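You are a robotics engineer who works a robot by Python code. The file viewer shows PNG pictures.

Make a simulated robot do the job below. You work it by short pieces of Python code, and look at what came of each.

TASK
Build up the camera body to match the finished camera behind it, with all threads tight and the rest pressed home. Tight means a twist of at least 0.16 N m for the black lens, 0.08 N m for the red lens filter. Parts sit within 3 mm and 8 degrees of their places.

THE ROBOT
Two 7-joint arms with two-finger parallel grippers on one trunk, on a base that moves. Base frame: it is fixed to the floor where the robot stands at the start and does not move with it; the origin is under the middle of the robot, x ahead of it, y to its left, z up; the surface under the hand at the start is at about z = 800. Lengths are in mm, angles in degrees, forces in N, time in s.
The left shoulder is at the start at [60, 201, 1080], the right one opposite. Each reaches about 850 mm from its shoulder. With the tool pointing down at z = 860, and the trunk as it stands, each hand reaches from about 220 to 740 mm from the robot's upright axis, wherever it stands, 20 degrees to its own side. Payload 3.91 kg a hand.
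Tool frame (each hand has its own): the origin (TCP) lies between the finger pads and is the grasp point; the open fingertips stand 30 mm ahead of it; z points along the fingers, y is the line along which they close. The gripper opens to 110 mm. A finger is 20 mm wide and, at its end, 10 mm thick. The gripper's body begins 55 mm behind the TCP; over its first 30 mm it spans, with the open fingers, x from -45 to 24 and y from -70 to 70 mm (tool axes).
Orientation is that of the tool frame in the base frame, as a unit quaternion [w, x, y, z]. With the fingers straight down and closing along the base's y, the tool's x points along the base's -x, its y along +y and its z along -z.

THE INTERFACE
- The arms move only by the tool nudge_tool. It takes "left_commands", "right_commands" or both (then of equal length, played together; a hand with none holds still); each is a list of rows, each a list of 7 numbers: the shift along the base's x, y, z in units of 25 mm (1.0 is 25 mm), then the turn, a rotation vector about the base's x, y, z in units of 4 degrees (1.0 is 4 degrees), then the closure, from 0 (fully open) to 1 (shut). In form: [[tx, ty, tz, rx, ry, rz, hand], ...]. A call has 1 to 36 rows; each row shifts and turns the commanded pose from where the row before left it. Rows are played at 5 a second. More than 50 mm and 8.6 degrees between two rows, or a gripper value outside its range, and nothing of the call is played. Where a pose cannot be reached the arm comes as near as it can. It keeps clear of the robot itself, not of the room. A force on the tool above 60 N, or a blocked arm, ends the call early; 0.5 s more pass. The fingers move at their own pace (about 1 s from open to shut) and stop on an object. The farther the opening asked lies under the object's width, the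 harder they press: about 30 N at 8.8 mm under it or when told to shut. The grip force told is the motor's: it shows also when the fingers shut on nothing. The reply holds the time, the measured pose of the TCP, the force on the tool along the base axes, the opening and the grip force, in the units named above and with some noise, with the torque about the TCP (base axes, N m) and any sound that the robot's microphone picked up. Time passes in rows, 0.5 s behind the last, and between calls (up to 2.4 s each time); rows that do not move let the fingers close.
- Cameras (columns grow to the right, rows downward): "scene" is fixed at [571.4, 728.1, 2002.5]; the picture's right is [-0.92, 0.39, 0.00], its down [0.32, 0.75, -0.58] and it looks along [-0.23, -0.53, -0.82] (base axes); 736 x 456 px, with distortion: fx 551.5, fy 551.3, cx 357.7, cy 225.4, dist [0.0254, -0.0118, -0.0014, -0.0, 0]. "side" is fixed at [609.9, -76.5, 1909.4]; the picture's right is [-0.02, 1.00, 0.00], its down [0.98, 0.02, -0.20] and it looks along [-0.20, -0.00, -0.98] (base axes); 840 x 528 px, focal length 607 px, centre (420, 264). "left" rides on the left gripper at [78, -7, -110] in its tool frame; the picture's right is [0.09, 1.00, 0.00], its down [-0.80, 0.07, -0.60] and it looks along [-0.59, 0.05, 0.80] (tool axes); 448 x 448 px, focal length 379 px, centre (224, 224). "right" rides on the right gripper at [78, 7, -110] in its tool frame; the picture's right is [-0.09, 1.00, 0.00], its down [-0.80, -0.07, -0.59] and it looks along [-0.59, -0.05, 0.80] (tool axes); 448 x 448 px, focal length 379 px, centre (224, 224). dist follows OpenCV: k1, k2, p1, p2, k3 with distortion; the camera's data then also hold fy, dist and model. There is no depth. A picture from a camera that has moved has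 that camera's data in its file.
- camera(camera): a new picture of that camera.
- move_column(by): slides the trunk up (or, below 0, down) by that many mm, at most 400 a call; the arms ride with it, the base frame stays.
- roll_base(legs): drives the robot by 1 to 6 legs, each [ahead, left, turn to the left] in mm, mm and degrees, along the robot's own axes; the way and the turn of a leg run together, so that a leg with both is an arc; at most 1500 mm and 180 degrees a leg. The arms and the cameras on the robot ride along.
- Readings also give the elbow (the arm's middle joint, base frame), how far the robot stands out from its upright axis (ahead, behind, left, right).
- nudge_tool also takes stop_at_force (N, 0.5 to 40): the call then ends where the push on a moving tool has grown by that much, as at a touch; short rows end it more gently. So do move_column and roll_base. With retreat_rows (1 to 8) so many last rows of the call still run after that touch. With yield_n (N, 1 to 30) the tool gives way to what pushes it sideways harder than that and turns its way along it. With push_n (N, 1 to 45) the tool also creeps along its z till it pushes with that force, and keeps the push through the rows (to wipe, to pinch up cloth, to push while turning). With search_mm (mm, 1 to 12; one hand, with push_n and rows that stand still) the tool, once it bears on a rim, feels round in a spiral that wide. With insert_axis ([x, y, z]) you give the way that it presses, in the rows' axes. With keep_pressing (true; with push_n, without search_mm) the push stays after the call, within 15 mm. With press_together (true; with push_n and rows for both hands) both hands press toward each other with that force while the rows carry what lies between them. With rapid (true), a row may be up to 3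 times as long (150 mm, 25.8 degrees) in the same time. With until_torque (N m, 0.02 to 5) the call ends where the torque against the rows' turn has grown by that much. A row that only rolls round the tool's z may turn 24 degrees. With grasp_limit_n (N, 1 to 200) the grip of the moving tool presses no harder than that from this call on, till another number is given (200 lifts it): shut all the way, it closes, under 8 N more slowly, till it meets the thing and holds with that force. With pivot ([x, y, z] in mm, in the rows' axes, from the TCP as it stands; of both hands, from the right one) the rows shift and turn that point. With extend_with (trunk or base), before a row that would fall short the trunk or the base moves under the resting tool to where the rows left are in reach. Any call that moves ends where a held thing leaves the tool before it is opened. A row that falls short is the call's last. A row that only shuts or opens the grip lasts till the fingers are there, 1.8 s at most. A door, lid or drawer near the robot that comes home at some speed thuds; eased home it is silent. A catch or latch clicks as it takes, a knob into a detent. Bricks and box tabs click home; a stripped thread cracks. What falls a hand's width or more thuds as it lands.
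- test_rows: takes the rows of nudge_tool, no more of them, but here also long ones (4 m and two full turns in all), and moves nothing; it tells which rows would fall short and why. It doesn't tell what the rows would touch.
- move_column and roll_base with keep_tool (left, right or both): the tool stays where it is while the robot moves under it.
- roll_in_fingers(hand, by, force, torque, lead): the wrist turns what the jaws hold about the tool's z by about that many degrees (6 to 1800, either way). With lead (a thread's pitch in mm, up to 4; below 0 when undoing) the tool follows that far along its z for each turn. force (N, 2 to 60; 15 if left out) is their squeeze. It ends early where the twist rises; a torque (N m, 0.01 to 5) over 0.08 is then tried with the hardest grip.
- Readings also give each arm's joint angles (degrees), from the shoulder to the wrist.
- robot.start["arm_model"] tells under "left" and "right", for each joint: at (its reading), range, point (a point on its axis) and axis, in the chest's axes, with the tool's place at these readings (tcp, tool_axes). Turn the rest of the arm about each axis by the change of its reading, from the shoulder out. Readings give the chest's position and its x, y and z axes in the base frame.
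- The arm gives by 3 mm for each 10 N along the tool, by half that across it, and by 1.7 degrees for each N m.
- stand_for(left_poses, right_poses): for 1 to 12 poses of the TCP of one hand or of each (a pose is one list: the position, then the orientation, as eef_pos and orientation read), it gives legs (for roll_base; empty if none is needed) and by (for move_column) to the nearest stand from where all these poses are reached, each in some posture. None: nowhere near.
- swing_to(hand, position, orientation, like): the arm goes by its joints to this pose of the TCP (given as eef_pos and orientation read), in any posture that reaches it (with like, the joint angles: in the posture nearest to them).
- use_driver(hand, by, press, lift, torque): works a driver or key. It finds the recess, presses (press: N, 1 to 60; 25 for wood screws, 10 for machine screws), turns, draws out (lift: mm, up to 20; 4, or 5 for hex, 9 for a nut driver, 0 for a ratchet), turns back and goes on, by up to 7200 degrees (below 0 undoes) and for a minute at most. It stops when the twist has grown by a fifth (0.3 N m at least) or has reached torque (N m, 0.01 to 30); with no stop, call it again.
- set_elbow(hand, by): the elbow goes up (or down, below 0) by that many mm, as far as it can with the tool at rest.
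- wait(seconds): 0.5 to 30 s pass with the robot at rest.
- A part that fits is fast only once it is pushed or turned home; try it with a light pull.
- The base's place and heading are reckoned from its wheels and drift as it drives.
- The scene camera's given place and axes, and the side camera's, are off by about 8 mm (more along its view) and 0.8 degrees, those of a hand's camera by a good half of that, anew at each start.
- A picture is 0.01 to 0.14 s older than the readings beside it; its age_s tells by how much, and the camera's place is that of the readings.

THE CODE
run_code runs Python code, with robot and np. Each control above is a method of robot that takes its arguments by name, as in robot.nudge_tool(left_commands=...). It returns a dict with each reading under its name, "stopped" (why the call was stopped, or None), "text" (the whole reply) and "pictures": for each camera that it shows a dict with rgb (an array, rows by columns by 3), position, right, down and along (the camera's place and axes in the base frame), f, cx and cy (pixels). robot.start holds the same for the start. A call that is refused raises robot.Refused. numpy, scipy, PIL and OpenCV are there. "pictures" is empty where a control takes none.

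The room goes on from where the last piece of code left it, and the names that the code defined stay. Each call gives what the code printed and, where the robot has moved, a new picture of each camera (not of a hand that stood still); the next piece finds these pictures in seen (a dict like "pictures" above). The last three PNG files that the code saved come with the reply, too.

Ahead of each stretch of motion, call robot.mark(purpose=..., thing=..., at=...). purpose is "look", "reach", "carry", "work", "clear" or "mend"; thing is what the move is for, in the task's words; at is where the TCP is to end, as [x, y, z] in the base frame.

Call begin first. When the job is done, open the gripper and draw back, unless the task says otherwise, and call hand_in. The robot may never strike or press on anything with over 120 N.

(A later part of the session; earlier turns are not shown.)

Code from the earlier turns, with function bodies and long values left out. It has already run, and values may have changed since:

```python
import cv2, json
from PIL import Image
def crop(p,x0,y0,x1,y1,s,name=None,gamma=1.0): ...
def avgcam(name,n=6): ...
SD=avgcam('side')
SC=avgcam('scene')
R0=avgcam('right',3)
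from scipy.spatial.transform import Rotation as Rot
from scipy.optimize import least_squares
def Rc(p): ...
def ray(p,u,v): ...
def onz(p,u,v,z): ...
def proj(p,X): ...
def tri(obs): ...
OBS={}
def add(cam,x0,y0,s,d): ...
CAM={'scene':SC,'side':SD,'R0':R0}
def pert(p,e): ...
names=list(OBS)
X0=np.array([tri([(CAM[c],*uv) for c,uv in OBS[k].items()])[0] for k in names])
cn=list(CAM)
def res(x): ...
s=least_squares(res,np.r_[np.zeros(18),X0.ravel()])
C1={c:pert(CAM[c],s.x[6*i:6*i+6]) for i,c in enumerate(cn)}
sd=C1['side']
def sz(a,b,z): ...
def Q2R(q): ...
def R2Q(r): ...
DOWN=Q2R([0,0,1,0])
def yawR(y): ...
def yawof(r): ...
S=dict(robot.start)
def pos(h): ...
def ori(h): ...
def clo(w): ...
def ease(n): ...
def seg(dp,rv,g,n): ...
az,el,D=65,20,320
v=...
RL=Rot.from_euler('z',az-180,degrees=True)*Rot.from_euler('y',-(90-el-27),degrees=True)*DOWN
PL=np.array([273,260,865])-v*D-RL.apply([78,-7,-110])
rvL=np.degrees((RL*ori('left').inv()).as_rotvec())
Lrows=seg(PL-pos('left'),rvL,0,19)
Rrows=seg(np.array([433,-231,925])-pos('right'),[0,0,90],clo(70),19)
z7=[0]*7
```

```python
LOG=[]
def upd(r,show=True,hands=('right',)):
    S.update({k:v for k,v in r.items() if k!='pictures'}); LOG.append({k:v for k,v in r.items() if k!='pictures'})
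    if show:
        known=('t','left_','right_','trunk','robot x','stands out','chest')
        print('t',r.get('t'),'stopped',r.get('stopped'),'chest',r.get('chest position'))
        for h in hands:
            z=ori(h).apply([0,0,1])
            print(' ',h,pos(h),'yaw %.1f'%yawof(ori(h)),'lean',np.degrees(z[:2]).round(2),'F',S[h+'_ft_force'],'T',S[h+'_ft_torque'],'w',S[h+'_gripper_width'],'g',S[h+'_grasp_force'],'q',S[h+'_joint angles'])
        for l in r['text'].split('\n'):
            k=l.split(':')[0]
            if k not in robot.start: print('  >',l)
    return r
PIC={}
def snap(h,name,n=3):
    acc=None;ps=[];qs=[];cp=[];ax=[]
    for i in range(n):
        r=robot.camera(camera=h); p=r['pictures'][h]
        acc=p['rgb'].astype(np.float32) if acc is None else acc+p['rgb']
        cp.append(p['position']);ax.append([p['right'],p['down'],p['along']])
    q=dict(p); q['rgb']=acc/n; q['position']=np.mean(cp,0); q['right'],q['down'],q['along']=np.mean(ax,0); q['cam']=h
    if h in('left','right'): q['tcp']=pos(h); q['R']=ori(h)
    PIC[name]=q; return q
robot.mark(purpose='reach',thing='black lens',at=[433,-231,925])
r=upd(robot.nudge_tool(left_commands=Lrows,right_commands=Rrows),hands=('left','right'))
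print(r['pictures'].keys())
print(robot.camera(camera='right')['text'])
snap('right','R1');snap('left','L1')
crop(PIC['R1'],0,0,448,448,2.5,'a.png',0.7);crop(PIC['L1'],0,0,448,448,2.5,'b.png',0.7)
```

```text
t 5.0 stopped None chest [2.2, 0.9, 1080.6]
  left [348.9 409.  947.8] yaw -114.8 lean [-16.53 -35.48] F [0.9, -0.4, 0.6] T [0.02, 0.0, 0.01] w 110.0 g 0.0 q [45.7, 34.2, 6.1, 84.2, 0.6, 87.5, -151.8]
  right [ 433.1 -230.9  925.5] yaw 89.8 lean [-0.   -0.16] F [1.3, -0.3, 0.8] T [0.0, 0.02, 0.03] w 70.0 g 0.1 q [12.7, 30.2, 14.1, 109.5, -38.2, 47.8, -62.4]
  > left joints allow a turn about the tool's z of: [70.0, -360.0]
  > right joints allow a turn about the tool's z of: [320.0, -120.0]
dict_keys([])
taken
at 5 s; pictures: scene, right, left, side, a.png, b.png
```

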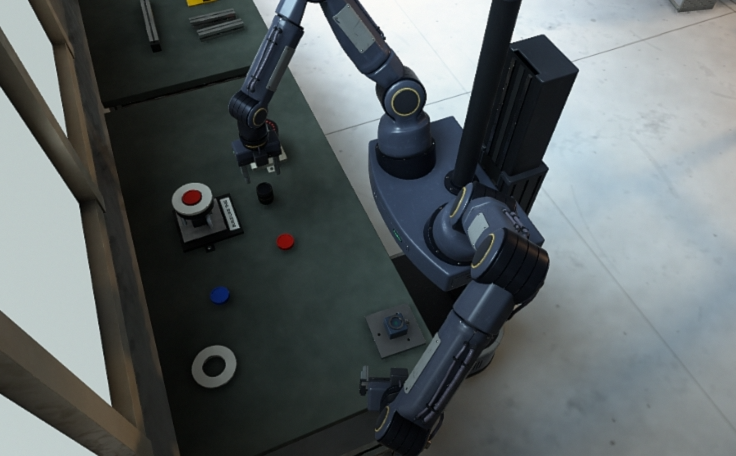

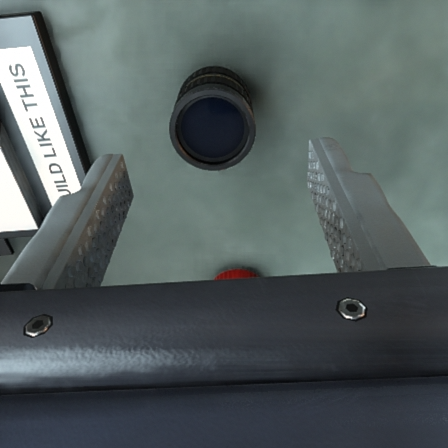

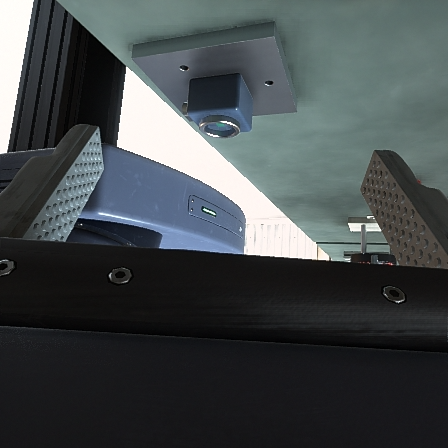

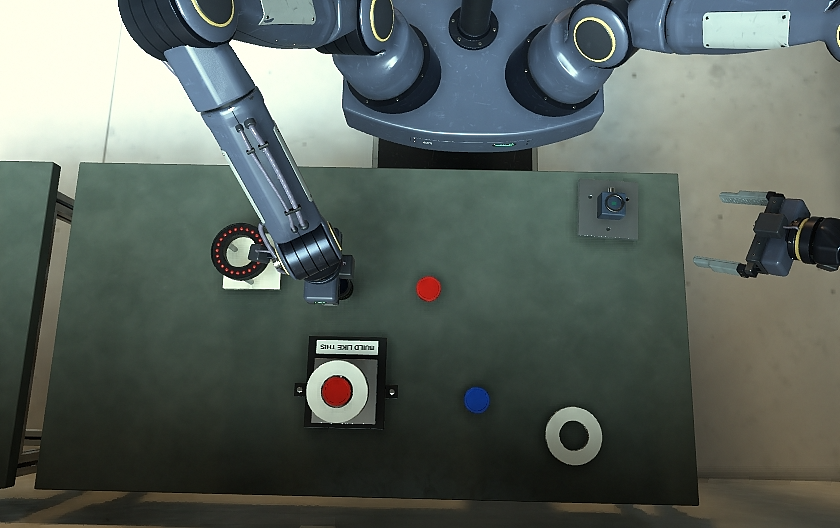

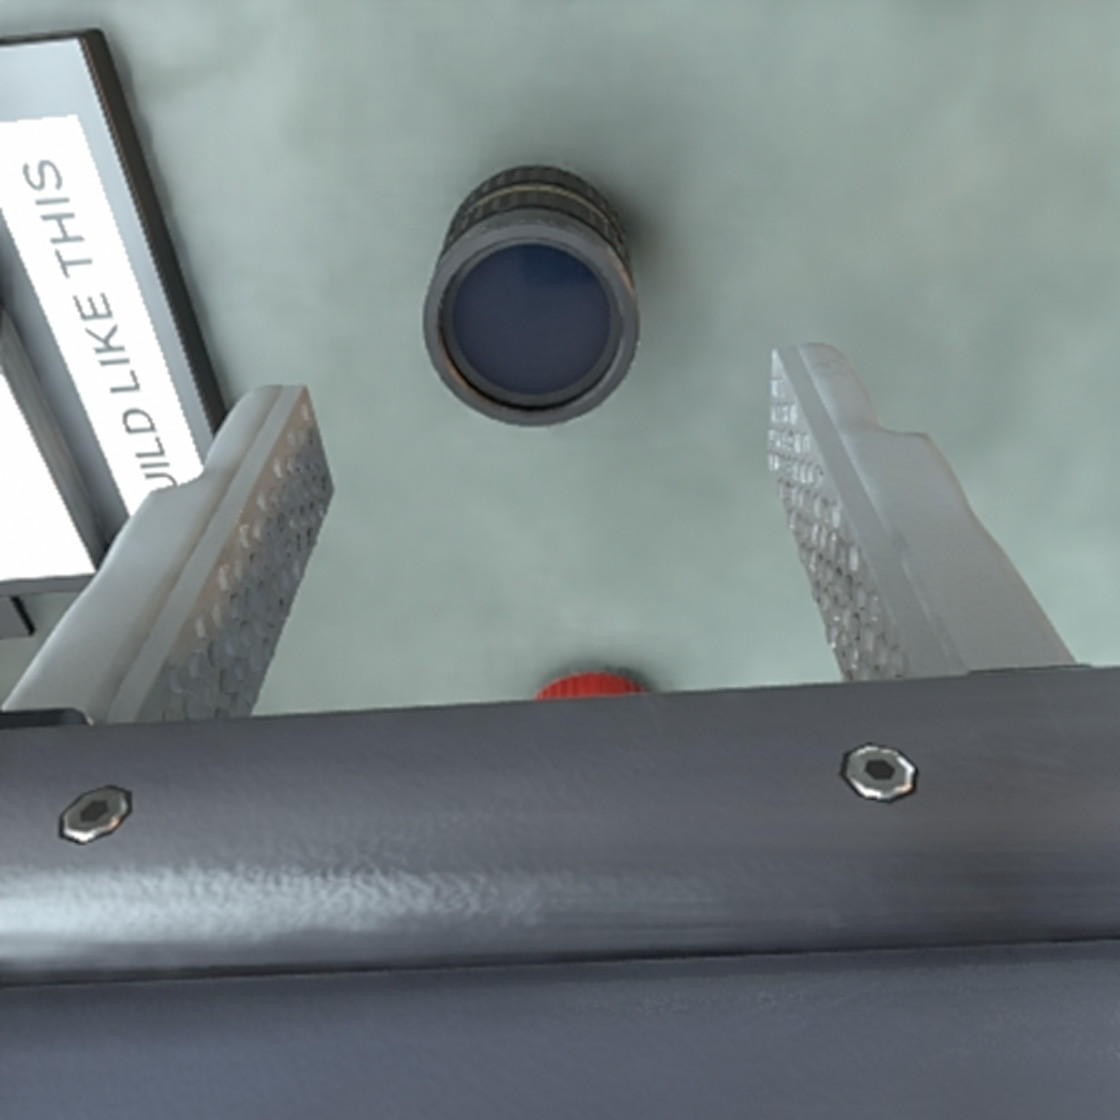

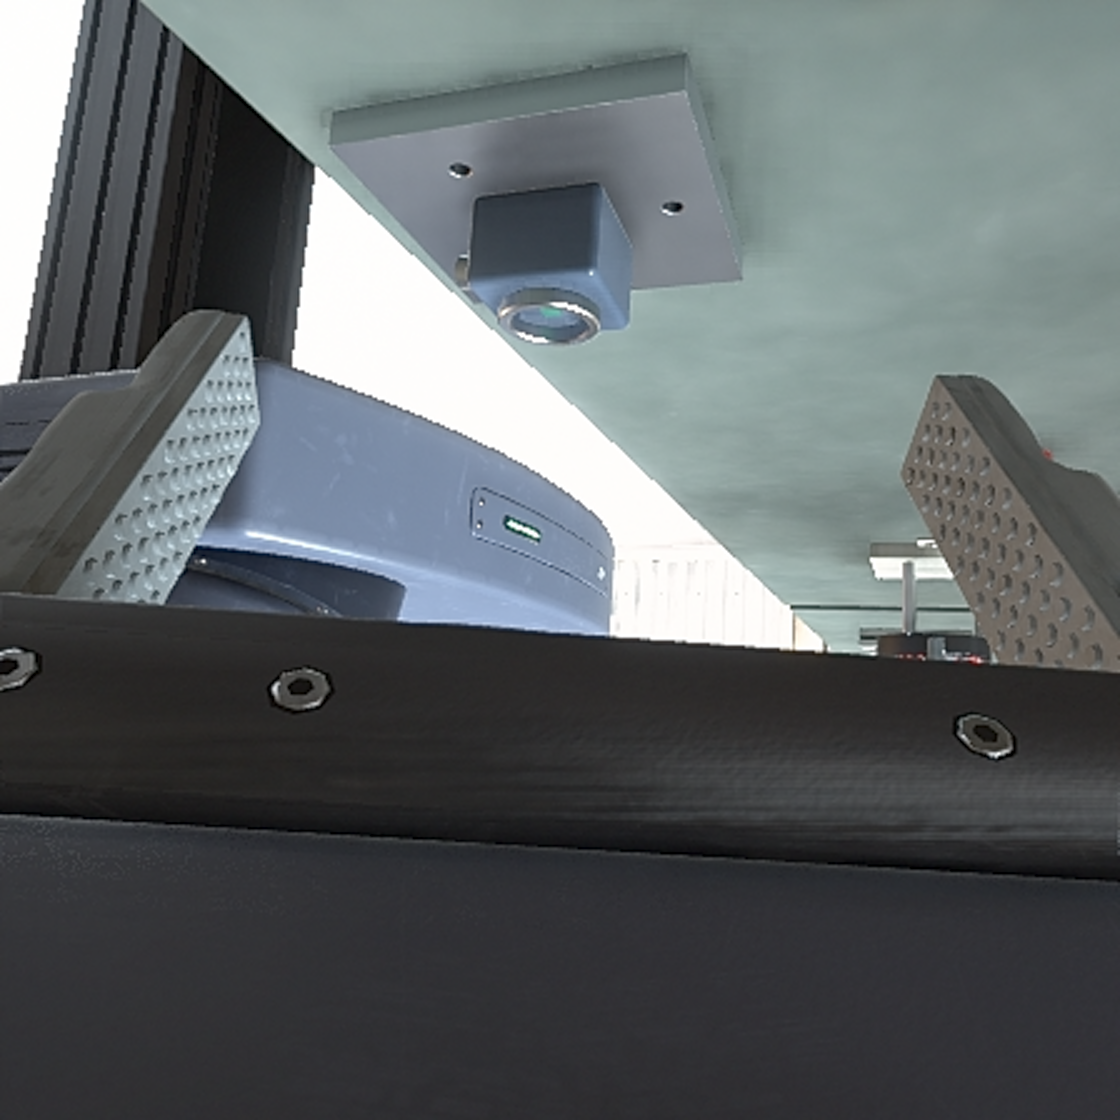

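```python
def tiles(lst,s,name,gamma=0.7,cols=3):
    ims=[crop(p,x,y,x+w,y+w,s,None,gamma) for p,x,y,w in lst]
    while len(ims)%cols: ims.append(np.zeros_like(ims[0]))
    Image.fromarray(np.vstack([np.hstack(ims[i:i+cols]) for i in range(0,len(ims),cols)])).save(name)
R1=PIC['R1'];L1=PIC['L1']
tiles([(R0,50,150,60),(R0,340,125,60),(L1,70,118,60),(R1,95,145,60),(R1,290,132,60),(L1,345,142,60)],7,'a.png')
tiles([(R1,160,62,112),(R1,0,0,112)],6,'b.png',cols=2)
crop(L1,122,12,306,148,7,'c.png',0.8)
```

```text
at 5 s; pictures: a.png, b.png, c.png
```

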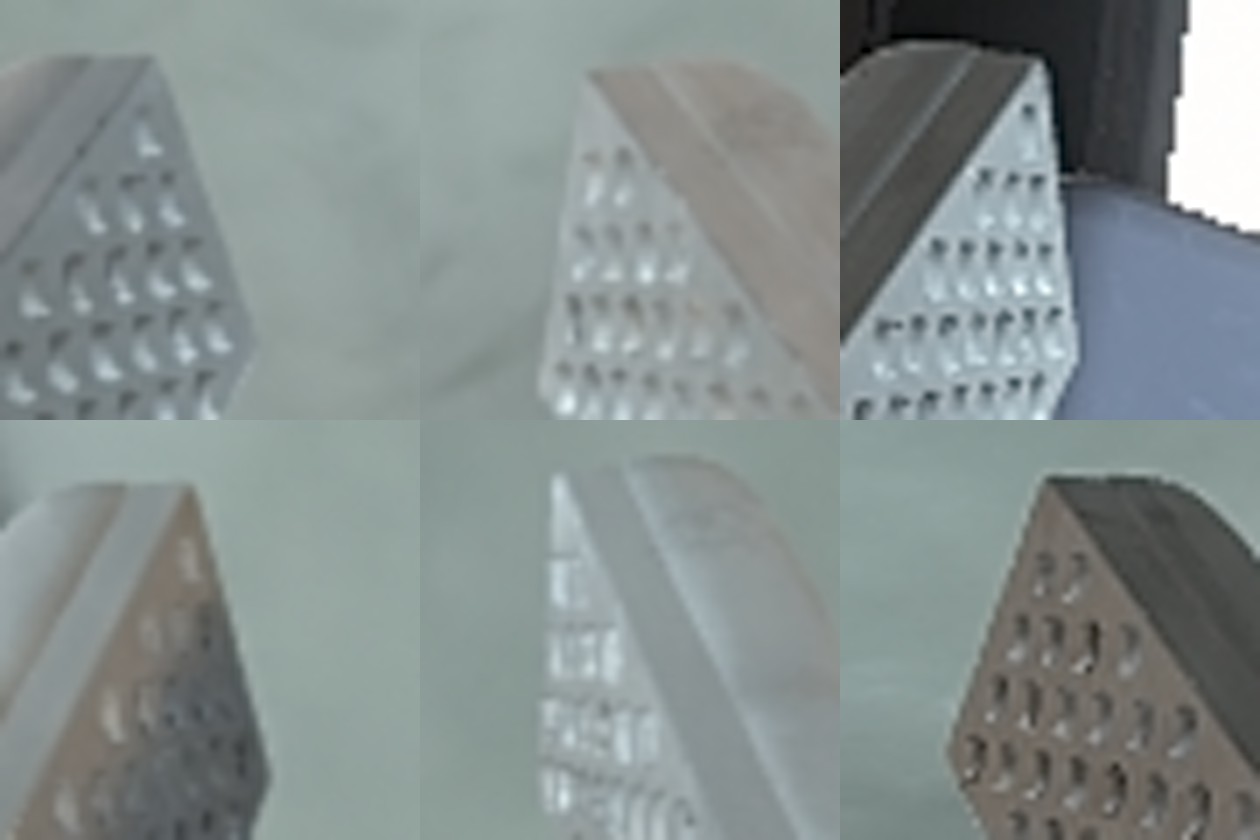

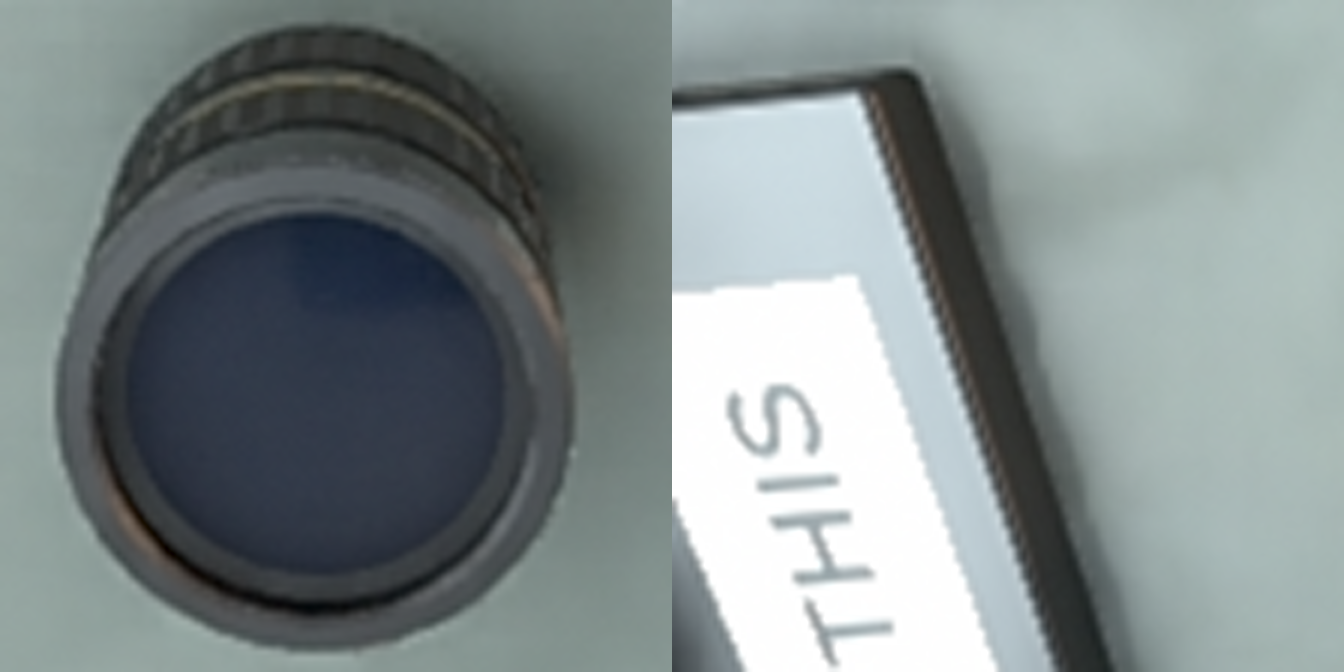

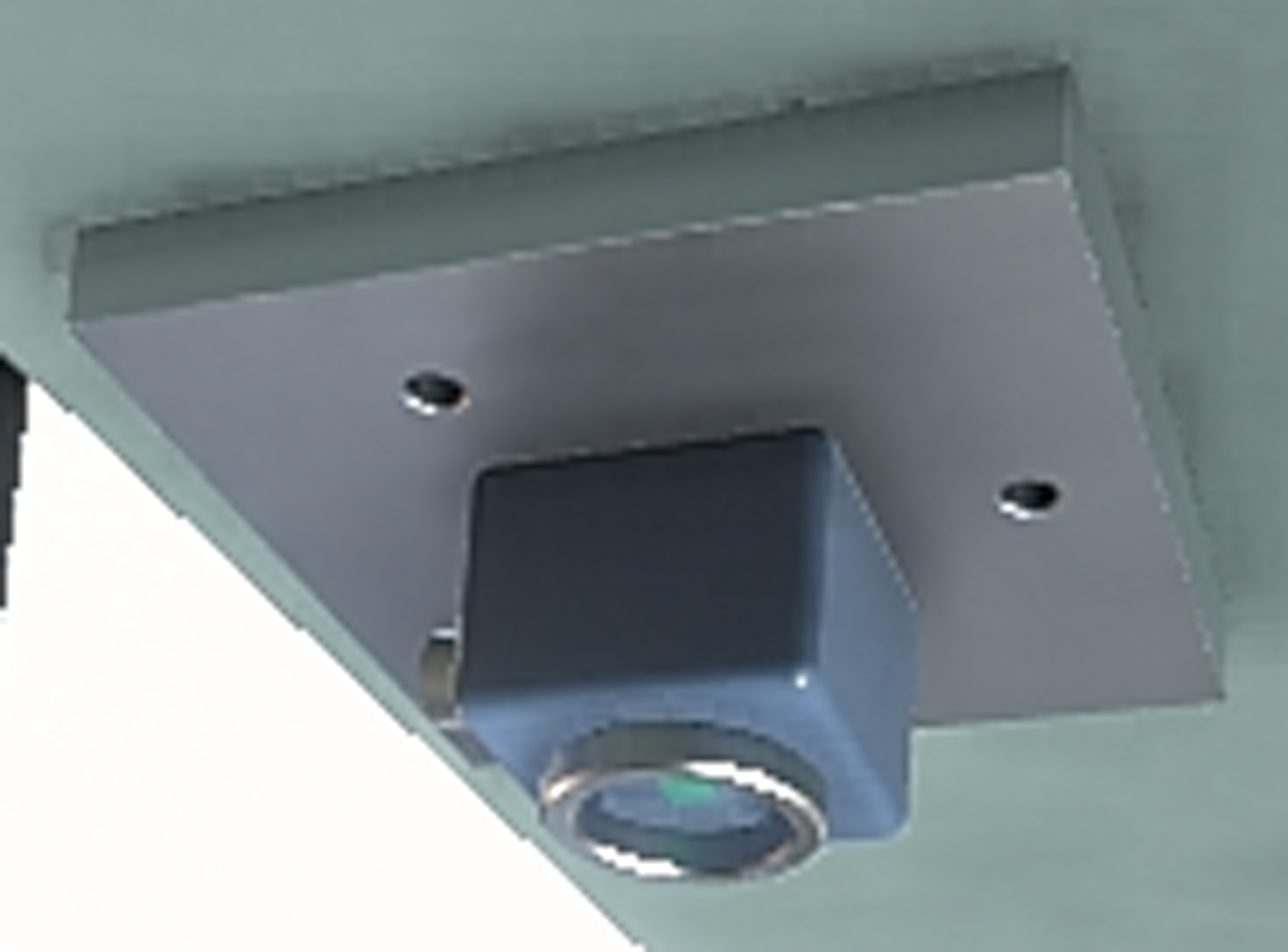

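```python
from scipy.ndimage import map_coordinates, gaussian_filter
R0.update(cam='right',tcp=np.array(robot.start['right_eef_pos']),R=Q2R(robot.start['right_orientation']))
SC['cam']='scene';SD['cam']='side'
PIC.update(R0=R0,scene=SC,side=SD)
for k in('R0','R1','L1'):
    p=PIC[k]; print(k,p['R'].inv().apply(p['position']-p['tcp']).round(2),p['R'].inv().apply(Rc(p)).round(4).tolist())
def circ(c,r,a): a=np.radians(a); return np.array(c)+r*np.stack([np.cos(a),np.sin(a),0*a],1)
def edges(p,c,r,angs,w=4,img=None,sign=0):
    im=(p['rgb'] if img is None else img).astype(np.float32)
    if im.ndim==2: im=im[...,None]
    angs=np.array(angs,float); uv=proj(p,circ(c,r,angs)); t=proj(p,circ(c,r,angs+.5))-uv
    n=np.stack([t[:,1],-t[:,0]],1); n/=np.linalg.norm(n,axis=1)[:,None]
    n*=np.sign(((uv-proj(p,c))*n).sum(1))[:,None]
    ss=np.arange(-w,w+.01,.1); out=[]
    for a,b in zip(uv,n):
        def smp(o): q=a+np.outer(ss+o,b)-.5; return np.stack([map_coordinates(im[...,k],[q[:,1],q[:,0]],order=1) for k in range(im.shape[2])],1)
        d=smp(.6)-smp(-.6); g=np.linalg.norm(d,axis=1) if sign==0 else sign*d.sum(1)
        g=gaussian_filter(g,4); out.append(a+ss[np.argmax(g)]*b)
    return np.array(out)
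def fitc(p,uv,z):
    X=np.array([onz(p,u,v,z) for u,v in uv])[:,:2]
    A=np.c_[2*X,np.ones(len(X))]; k=np.linalg.lstsq(A,(X**2).sum(1),rcond=None)[0]
    s=least_squares(lambda x:np.linalg.norm(X-x[:2],axis=1)-x[2],[k[0],k[1],np.sqrt(k[2]+k[0]**2+k[1]**2)],loss='soft_l1',f_scale=.2)
    return np.r_[s.x[:2],z],s.x[2],np.median(abs(s.fun))
def findc(p,c,r,angs,w=5,**kw):
    for ww in (w,2.0):
        uv=edges(p,c,r,angs,ww,**kw); c,r,e=fitc(p,uv,c[2])
    print('circle',c.round(2),round(r,2),round(e,2)); return uv,c,r
def show(p,x0,y0,x1,y1,s,pts=(),gamma=.7,name=None,flip=False):
    c=np.ascontiguousarray(crop(p,x0,y0,x1,y1,s,None,gamma))
    cols=[(0,255,0),(255,255,0),(0,255,255),(255,0,255),(255,128,0)]
    for i,P in enumerate(pts):
        for u,v in np.atleast_2d(P): cv2.circle(c,(int(round((u-x0)*s-.5)),int(round((v-y0)*s-.5))),2,cols[i%5],-1)
    if flip: c=c[::-1,::-1]
    if name: Image.fromarray(c).save(name)
    return c
c0,r0,_=fitc(R0,[(150+a/12,40+b/12) for a,b in((160,620),(715,660),(450,918),(435,355))],854)
e0,_,_=findc(R0,c0,r0,np.arange(-110,70,10),3)
c1,r1,_=fitc(R1,[(160+a/6,62+b/6) for a,b in((56,400),(575,410),(320,652),(320,160))],854)
e1,_,_=findc(R1,c1,r1,np.arange(0,181,10),3,sign=1)
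cf,rf,_=fitc(R0,[(315+a/12,25+b/12) for a,b in((155,510),(720,420),(390,775),(480,180))],819)
ef,_,_=findc(R0,cf,rf,np.arange(0,360,15),2)
Image.fromarray(np.hstack([show(R0,150,40,225,125,8,[e0]),show(R1,160,55,272,191,5,[e1])])).save('a.png')
CIRC={'lensT':dict(x0=[433,-231,854,22],obs={'R0':e0,'R1':e1}),'redT':dict(x0=[431,-73,819,22],obs={'R0':ef})}
add('L1',122,12,7,dict(p_nl=(68,321),p_fl=(1064,171),p_fr=(1222,699),hL=(436,392),hF=(1030,498),mount=(684,820)))
add('R1',0,0,6,dict(lab_nr=(858-672,275)))
add('scene',350,285,10,dict(p_fl=(313,730)))
add('side',565,165,11,dict(hR=(277,350)))
FING=[('R0',1,-55,72.0,158.0),('R0',-1,-55,86.4,199.3),('R0',1,55,363.9,135.1),('R0',-1,55,356.9,181.0),
('R1',1,-35,122.4,154.0),('R1',-1,-35,133.7,195.7),('R1',1,35,309.0,139.4),('R1',-1,35,307.1,186.3),
('L1',1,-55,99.0,126.3),('L1',-1,-55,104.1,169.7),('L1',1,55,374.4,150.1),('L1',-1,55,360.1,190.9)]
def toolcam(p):
    q=dict(p); Ri=p['R'].inv(); q['position']=Ri.apply(p['position']-p['tcp']); q['right'],q['down'],q['along']=Ri.apply(Rc(p)); return q
for k,sx,y,u,v in FING: print(k,sx,y,onz(toolcam(PIC[k]),u,v,30).round(1))
```

```text
R0 [  75.2    6.  -108.5] [[-0.0893, 0.996, 0.0023], [-0.8005, -0.0704, -0.5952], [-0.5926, -0.055, 0.8036]]
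R1 [  77.93    6.58 -111.18] [[-0.0875, 0.9962, -0.0031], [-0.8018, -0.0723, -0.5933], [-0.5912, -0.0495, 0.805]]
L1 [  79.63   -6.55 -110.06] [[0.0883, 0.9961, -0.0008], [-0.8007, 0.0705, -0.5949], [-0.5925, 0.0532, 0.8038]]
circle [ 432.83 -232.01  854.  ] 17.32 0.03
circle [ 438.43 -233.1   854.  ] 21.95 0.05
circle [431.24 -72.93 819.  ] 22.33 0.18
R0 1 -55 [ 11.4 -61.6  30. ]
R0 -1 -55 [ -8.4 -61.9  30. ]
R0 1 55 [11.  54.3 30. ]
R0 -1 55 [-9.5 54.1 30. ]
R1 1 -35 [ 13.2 -40.2  30. ]
R1 -1 -35 [ -6.8 -40.2  30. ]
R1 1 35 [12.9 35.2 30. ]
R1 -1 35 [-8.8 35.4 30. ]
L1 1 -55 [ 18.9 -49.5  30. ]
L1 -1 -55 [ -0.  -49.4  30. ]
L1 1 55 [18.5 59.7 30. ]
L1 -1 55 [-0.7 59.8 30. ]
at 5 s; pictures: a.png
```

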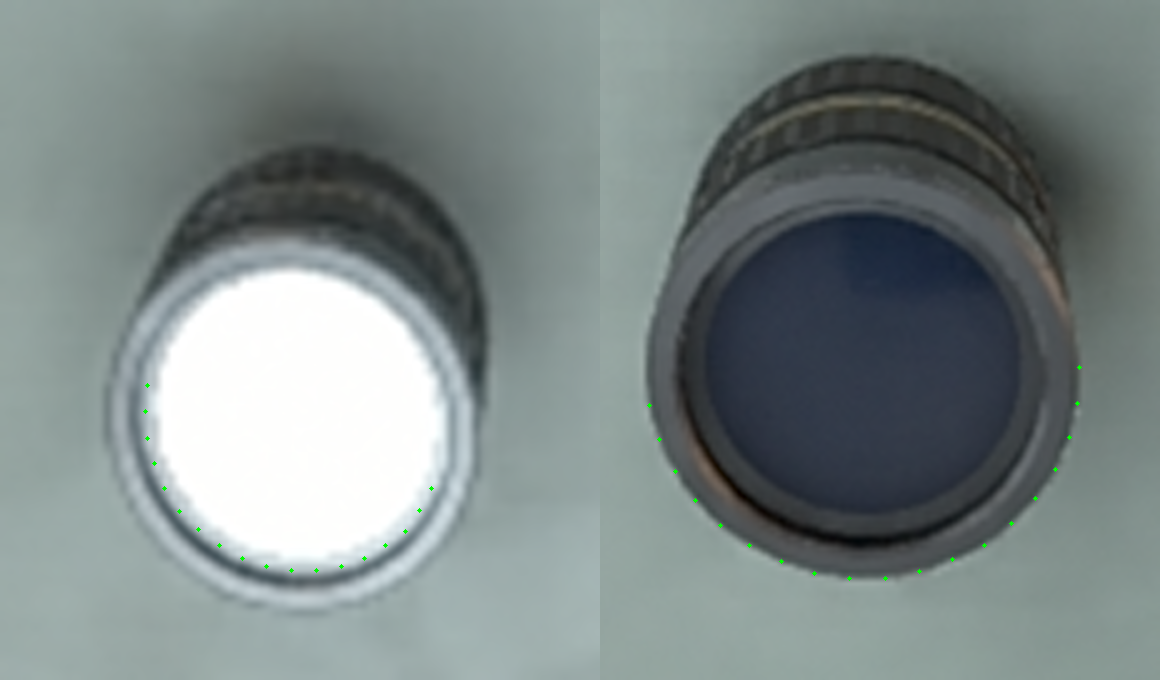

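```python
for i in range(4):
    r=robot.camera(camera='right'); p=r['pictures']['right']; print(p['position'],p['along'],[k for k in r if k!='pictures'][:6])
CIRC['lensT']['obs']['R0']=np.array([(150+a/12,40+b/12) for a,b in((158,620),(716,660),(450,920),(245,830),(640,835))])
NOM={}
for h,sg in(('right',1),('left',-1)):
    a=np.array([-0.592,-0.052*sg,0.804]);a/=np.linalg.norm(a); rt=np.array([-0.088*sg,0.996,0]);rt-=a*(rt@a);rt/=np.linalg.norm(rt)
    NOM[h]=dict(position=np.array([78,7.*sg,-110]),right=rt,down=np.cross(a,rt),along=a,f=378.7,cx=224.,cy=224.)
def place(tc,t,R,p=None):
    q=dict(p or tc); q['position']=t+R.apply(tc['position']); q['right'],q['down'],q['along']=R.apply(Rc(tc)); return q
PLATE=dict(p_fr=(55,-55),p_fl=(55,55),p_nl=(-55,55),p_nr=(-55,-55),hF=(40,0),hL=(-20,34.64),hR=(-20,-34.64))
def BA(sp=1.2,sr=.2,extra=None,verbose=True):
    cams=['scene','side','right','left']
    used=set(c for o in OBS.values() for c in o)|set(c for o in CIRC.values() for c in o['obs'])
    hp=[k for k in PIC if k in used and PIC[k]['cam'] in('left','right')]
    nm=[k for k in OBS if len(OBS[k])>1 and k not in PLATE]; cn=list(CIRC)
    x0=np.r_[np.zeros(24+6*len(hp)),9.5,274,260,817,-3,1,1,np.ravel([tri([(PIC[c],*uv) for c,uv in OBS[k].items()])[0] for k in nm]),np.ravel([CIRC[k]['x0'] for k in cn])]
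    def unpack(x):
        E={c:x[6*i:6*i+6] for i,c in enumerate(cams)}; TC={h:pert(NOM[h],E[h]) for h in NOM}; o=24
        C={k:pert(PIC[k],E[PIC[k]['cam']]) for k in used if PIC[k]['cam'] in('scene','side')}; D={}
        for k in hp:
            d=x[o:o+6];o+=6;p=PIC[k];D[k]=d
            C[k]=place(TC[p['cam']],p['tcp']+d[:3],Rot.from_rotvec(np.radians(d[3:]))*p['R'],p)
        a=x[o];pl=x[o+1:o+7];o+=7
        X=dict(zip(nm,x[o:o+3*len(nm)].reshape(-1,3)));o+=3*len(nm)
        cs,sn=np.cos(np.radians(pl[3])),np.sin(np.radians(pl[3]))
        for k,(u,v) in PLATE.items(): X[k]=pl[:3]+(pl[4] if k[0]=='p' else pl[5])*np.array([cs*u-sn*v,sn*u+cs*v,0])
        return E,TC,C,D,a,pl,X,dict(zip(cn,x[o:].reshape(-1,4)))
    def res(x):
        E,TC,C,D,a,pl,X,K=unpack(x); r=[]
        for c in cams: r.append(E[c]/(np.array([8,8,13,.7,.7,.7])*(1 if c in('scene','side') else .6)))
        for k in hp: r.append(D[k]/np.array([sp]*3+[sr]*3))
        r.append([(a-9.6)/.3,(pl[4]-1)/.01,(pl[5]-1)/.01])
        for k,sx,y,u,v in FING: r.append((proj(TC[PIC[k]['cam']],[sx*a,y,30])[0]-[u,v])/(.5 if sx>0 else .9))
        for c in used:
            ks=[k for k in X if c in OBS.get(k,{})]
            if ks: r.append(((proj(C[c],[X[k] for k in ks])-[OBS[k][c] for k in ks])/.4).ravel())
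        for k in cn:
            for c,uv in CIRC[k]['obs'].items():
                p=C[c]; d=np.c_[(uv-[p['cx'],p['cy']])/p['f'],np.ones(len(uv))]@Rc(p); t=(K[k][2]-p['position'][2])/d[:,2]
                Y=p['position']+d*t[:,None]; r.append((np.linalg.norm(Y[:,:2]-K[k][:2],axis=1)-K[k][3])/(t/p['f']*.5))
        for grp in(['lab_fr','lab_nr','lab_nl','lab_fl'],['mp_fl','mp_nl','mp_nr'],['st_fr','st_fl','st_nl'],['tabL','tabR','sttab']):
            z=np.array([X[k][2] for k in grp]); r.append((z-z.mean())/.4)
        r.append([(X['red'][2]-X['blue'][2])/.5]); r.append((X['mount'][:2]-pl[:2])/.3)
        if extra: r.append(extra(X,K,pl,D))
        return np.concatenate(r)
    s=least_squares(res,x0,loss='soft_l1',f_scale=2,x_scale='jac',max_nfev=30)
    E,TC,C,D,a,pl,X,K=unpack(s.x)
    if verbose:
        print('cost',s.cost,'a',a,'plate',pl.round(3))
        for k,v in {**E,**D}.items(): print(k,v.round(2))
        print({k:v.round(1).tolist() for k,v in {**X,**K}.items()})
    return dict(E=E,TC=TC,C=C,D=D,pl=pl,X=X,K=K)
B=BA()
TC=B['TC']; print(TC['right']['position'],TC['left']['position'])
print('lens in present hand coords',B['K']['lensT'][:3]-B['D']['R1'][:3])
for k,sx,y,u,v in FING: print(k,sx,y,onz(TC[PIC[k]['cam']],u,v,30).round(1))
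```

```text
[ 426.3 -308.5 1036.9] [ 0.0512  0.5888 -0.8067] ['stopped', 'text', 'taken']
[ 426.3 -308.5 1036.9] [ 0.0512  0.5888 -0.8067] ['stopped', 'text', 'taken']
[ 426.3 -308.5 1036.9] [ 0.0512  0.5888 -0.8067] ['stopped', 'text', 'taken']
[ 426.3 -308.5 1036.9] [ 0.0512  0.5888 -0.8067] ['stopped', 'text', 'taken']
cost 30.742376570458525 a 9.60532328091562 plate [274.506 260.67  811.186  -2.823   0.989   0.995]
scene [ 0.46  1.17  2.58 -0.15 -0.07  0.42]
side [ 1.98 -2.99 10.31  0.28  0.43  0.03]
right [ 3.08  1.8  11.76 -0.33  0.16  0.31]
left [-4.63  5.1   2.8   0.37  0.11  0.26]
R1 [-0.36 -0.78  0.   -0.05 -0.01  0.  ]
L1 [ 0.07  0.4   0.23 -0.03  0.08  0.02]
R0 [ 0.38  0.3  -0.13  0.02  0.05 -0.02]
{'mred': [617.5, -213.8, 918.4], 'lab_fr': [554.6, -268.8, 810.9], 'lab_nr': [529.5, -268.7, 811.0], 'lab_nl': [529.2, -157.7, 810.9], 'lab_fl': [554.3, -158.3, 810.8], 'tabL': [617.2, -131.6, 805.1], 'mp_fl': [672.3, -157.3, 822.5], 'mp_nl': [561.8, -157.9, 822.4], 'mp_nr': [562.5, -267.8, 822.6], 'mdif': [617.6, -213.6, 913.6], 'st_fr': [441.3, -444.4, 812.6], 'st_fl': [440.4, -340.0, 812.6], 'st_nl': [336.4, -341.3, 812.6], 'sttab': [388.2, -328.7, 805.0], 'lens': [434.9, -228.4, 849.1], 'legF': [427.8, -393.3, 811.3], 'blue': [627.4, 17.4, 814.2], 'dif': [684.4, 185.6, 811.0], 'mount': [274.5, 260.5, 848.0], 'red': [432.5, -70.6, 814.2], 'tabR': [617.1, -295.0, 805.1], 'p_fr': [326.2, 203.6, 811.2], 'p_fl': [331.5, 312.3, 811.2], 'p_nl': [222.8, 317.7, 811.2], 'p_nr': [217.5, 209.0, 811.2], 'hF': [314.2, 258.7, 811.2], 'hL': [256.3, 296.1, 811.2], 'hR': [252.9, 227.2, 811.2], 'lensT': [436.2, -228.8, 850.2, 21.2], 'redT': [423.6, -81.3, 850.9, 20.0]}
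[  69.32438121    9.33364682 -101.60814604] [  71.84721922  -11.10321218 -110.78106319]
lens in present hand coords [ 436.56807547 -228.02979279  850.18193753]
R0 1 -55 [  9.5 -54.8  30. ]
R0 -1 -55 [ -9.2 -54.9  30. ]
R0 1 55 [ 9.7 55.  30. ]
R0 -1 55 [-9.6 54.8 30. ]
R1 1 -35 [  9.6 -35.2  30. ]
R1 -1 -35 [ -9.1 -35.1  30. ]
R1 1 35 [ 9.6 35.1 30. ]
R1 -1 35 [-10.4  35.2  30. ]
L1 1 -55 [  9.6 -55.   30. ]
L1 -1 -55 [ -9.6 -54.9  30. ]
L1 1 55 [ 9.6 55.  30. ]
L1 -1 55 [-9.8 55.1 30. ]
at 5 s; pictures: none, as the robot has not moved
```

```python
redT=CIRC.pop('redT')
CMD={'right':[np.array([433.,-231,925]),yawR(90)],'left':[PL.copy(),RL]}
def rows_to(h,p,R=None,g=0,n=None,frm=None):
    p0,R0_=frm or CMD[h]; R=R0_ if R is None else R
    dp=np.array(p,float)-p0; rv=np.degrees((R*R0_.inv()).as_rotvec())
    n=n or max(2,int(np.ceil(max(np.linalg.norm(dp)/32,np.linalg.norm(rv)/6.7))))
    CMD[h]=[np.array(p,float),R]; return seg(dp,rv,g,n)
def still(g,n=1): return [[0,0,0,0,0,0,g]]*n
def go(h,rows,**kw): return upd(robot.nudge_tool(**{h+'_commands':rows},**kw),hands=(h,))
robot.mark(purpose='reach',thing='black lens',at=[436.4,-228.2,848])
go('right',rows_to('right',[436.3,-228.3,848],g=clo(62),n=6)+still(1,1)+still(1,2))
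snap('right','R2')
t=dict(TC['right'],rgb=PIC['R2']['rgb'])
show(t,130,140,330,300,6,[proj(t,circ([0,0,-2],21.2,np.arange(0,360,10)))],name='a.png');
```

```text
t 7.8 stopped None chest [2.3, 1.1, 1080.6]
  right [ 435.8 -229.   848.2] yaw 90.0 lean [-0.32  0.  ] F [-1.2, 0.5, 1.4] T [0.04, 0.01, 0.0] w 42.0 g 29.9 q [11.8, 41.3, 8.4, 109.1, -45.5, 37.3, -56.9]
  > left_mean force: [0.38, -0.1, 0.08]
  > right_mean force: [-0.94, 0.49, 1.43]
  > right joints allow a turn about the tool's z of: [320.0, -130.0]
at 8 s; pictures: scene, right, side, a.png
```

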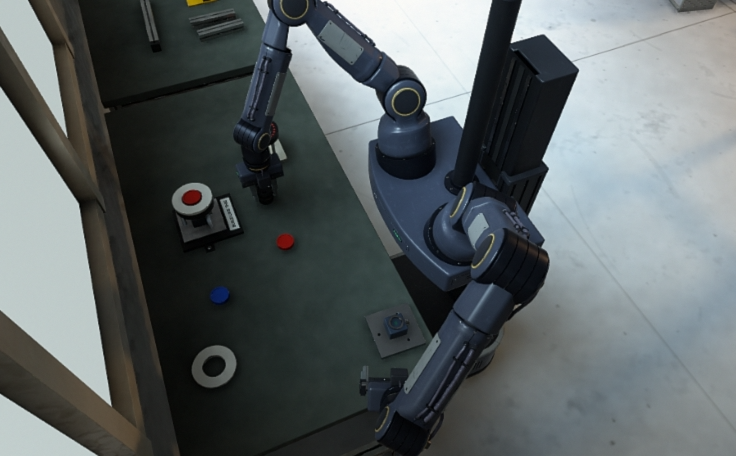

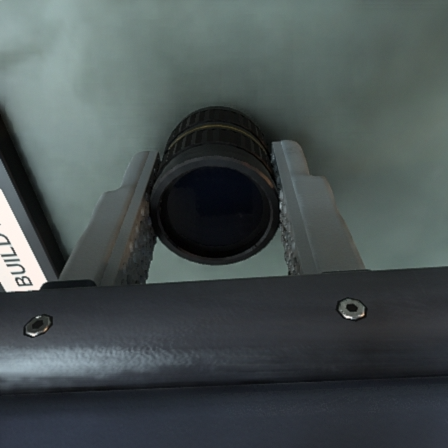

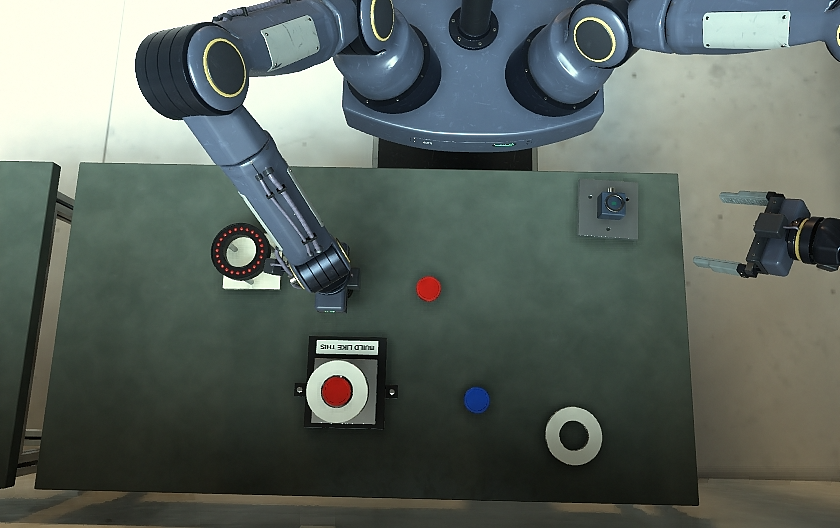

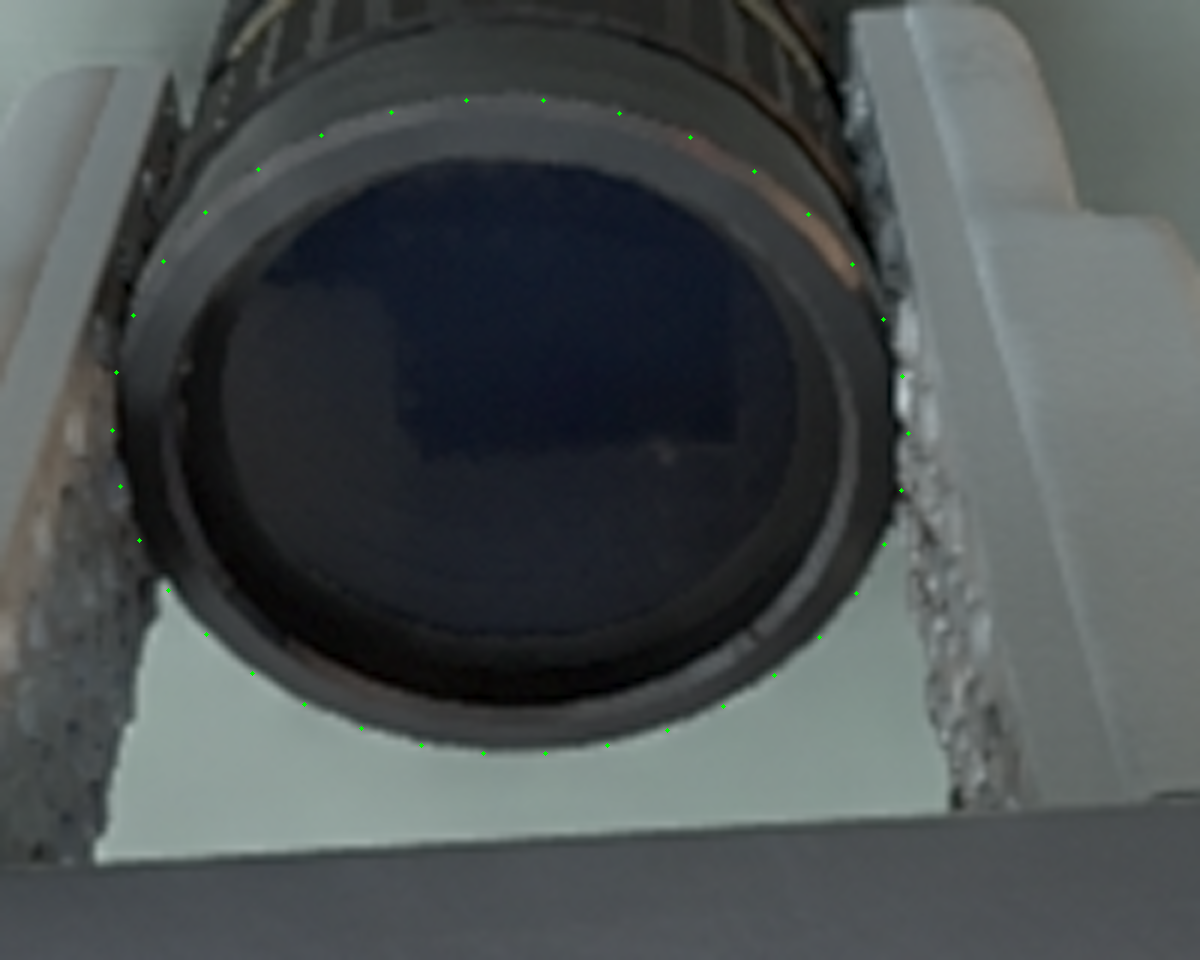

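```python
from math import comb
def bez(h,pts,dyaw=0,g=1,n=18,y0=0.0,y1=1.0):
    P=np.array([CMD[h][0]]+list(pts),float); m=len(P)-1
    tt=np.linspace(0,1,400); C=sum(comb(m,i)*np.outer(tt**i*(1-tt)**(m-i),P[i]) for i in range(m+1))
    L=np.r_[0,np.cumsum(np.linalg.norm(np.diff(C,axis=0),axis=1))]; s=np.r_[0,np.cumsum(ease(n))]
    W=np.stack([np.interp(s*L[-1],L,C[:,k]) for k in range(3)],1)
    u=np.clip((np.linspace(0,1,n+1)-y0)/(y1-y0),0,1); Y=dyaw*(0.7*u+0.3*(3*u*u-2*u**3))
    gs=g if hasattr(g,'__len__') else [g]*n
    CMD[h]=[P[-1],Rot.from_euler('z',dyaw,degrees=True)*CMD[h][1]]
    return [list(d/25)+[0,0,y/4,gg] for d,y,gg in zip(np.diff(W,axis=0),np.diff(Y),gs)]
robot.mark(purpose='carry',thing='black lens',at=[274.5,260.6,896])
go('right',bez('right',[[436,-228,950],[360,0,945],[290,210,935]],120,1,18,0.1))
R3=snap('right','R3');L3=snap('left','L3')
crop(R3,0,0,240,220,5,'a.png',.7);crop(L3,150,90,350,260,6,'b.png',.6);
```

```text
t 9.6 stopped stopped in row 7 (right hand): the held thing left the tool; the commanded pose is now the measured one chest [2.4, 1.1, 1080.6]
  right [ 396.6 -108.6  930.2] yaw 121.6 lean [-0.01 -0.26] F [-0.2, -0.3, 0.2] T [-0.01, 0.04, -0.02] w 8.5 g 0.1 q [-0.5, 34.7, 21.6, 114.7, -43.5, 49.1, -68.4]
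  > right joints allow a turn about the tool's z of: [330.0, -120.0]
  > stopped in row 7 (right hand): the held thing left the tool; the commanded pose is now the measured one
at 10 s; pictures: scene, right, side, a.png, b.png
```

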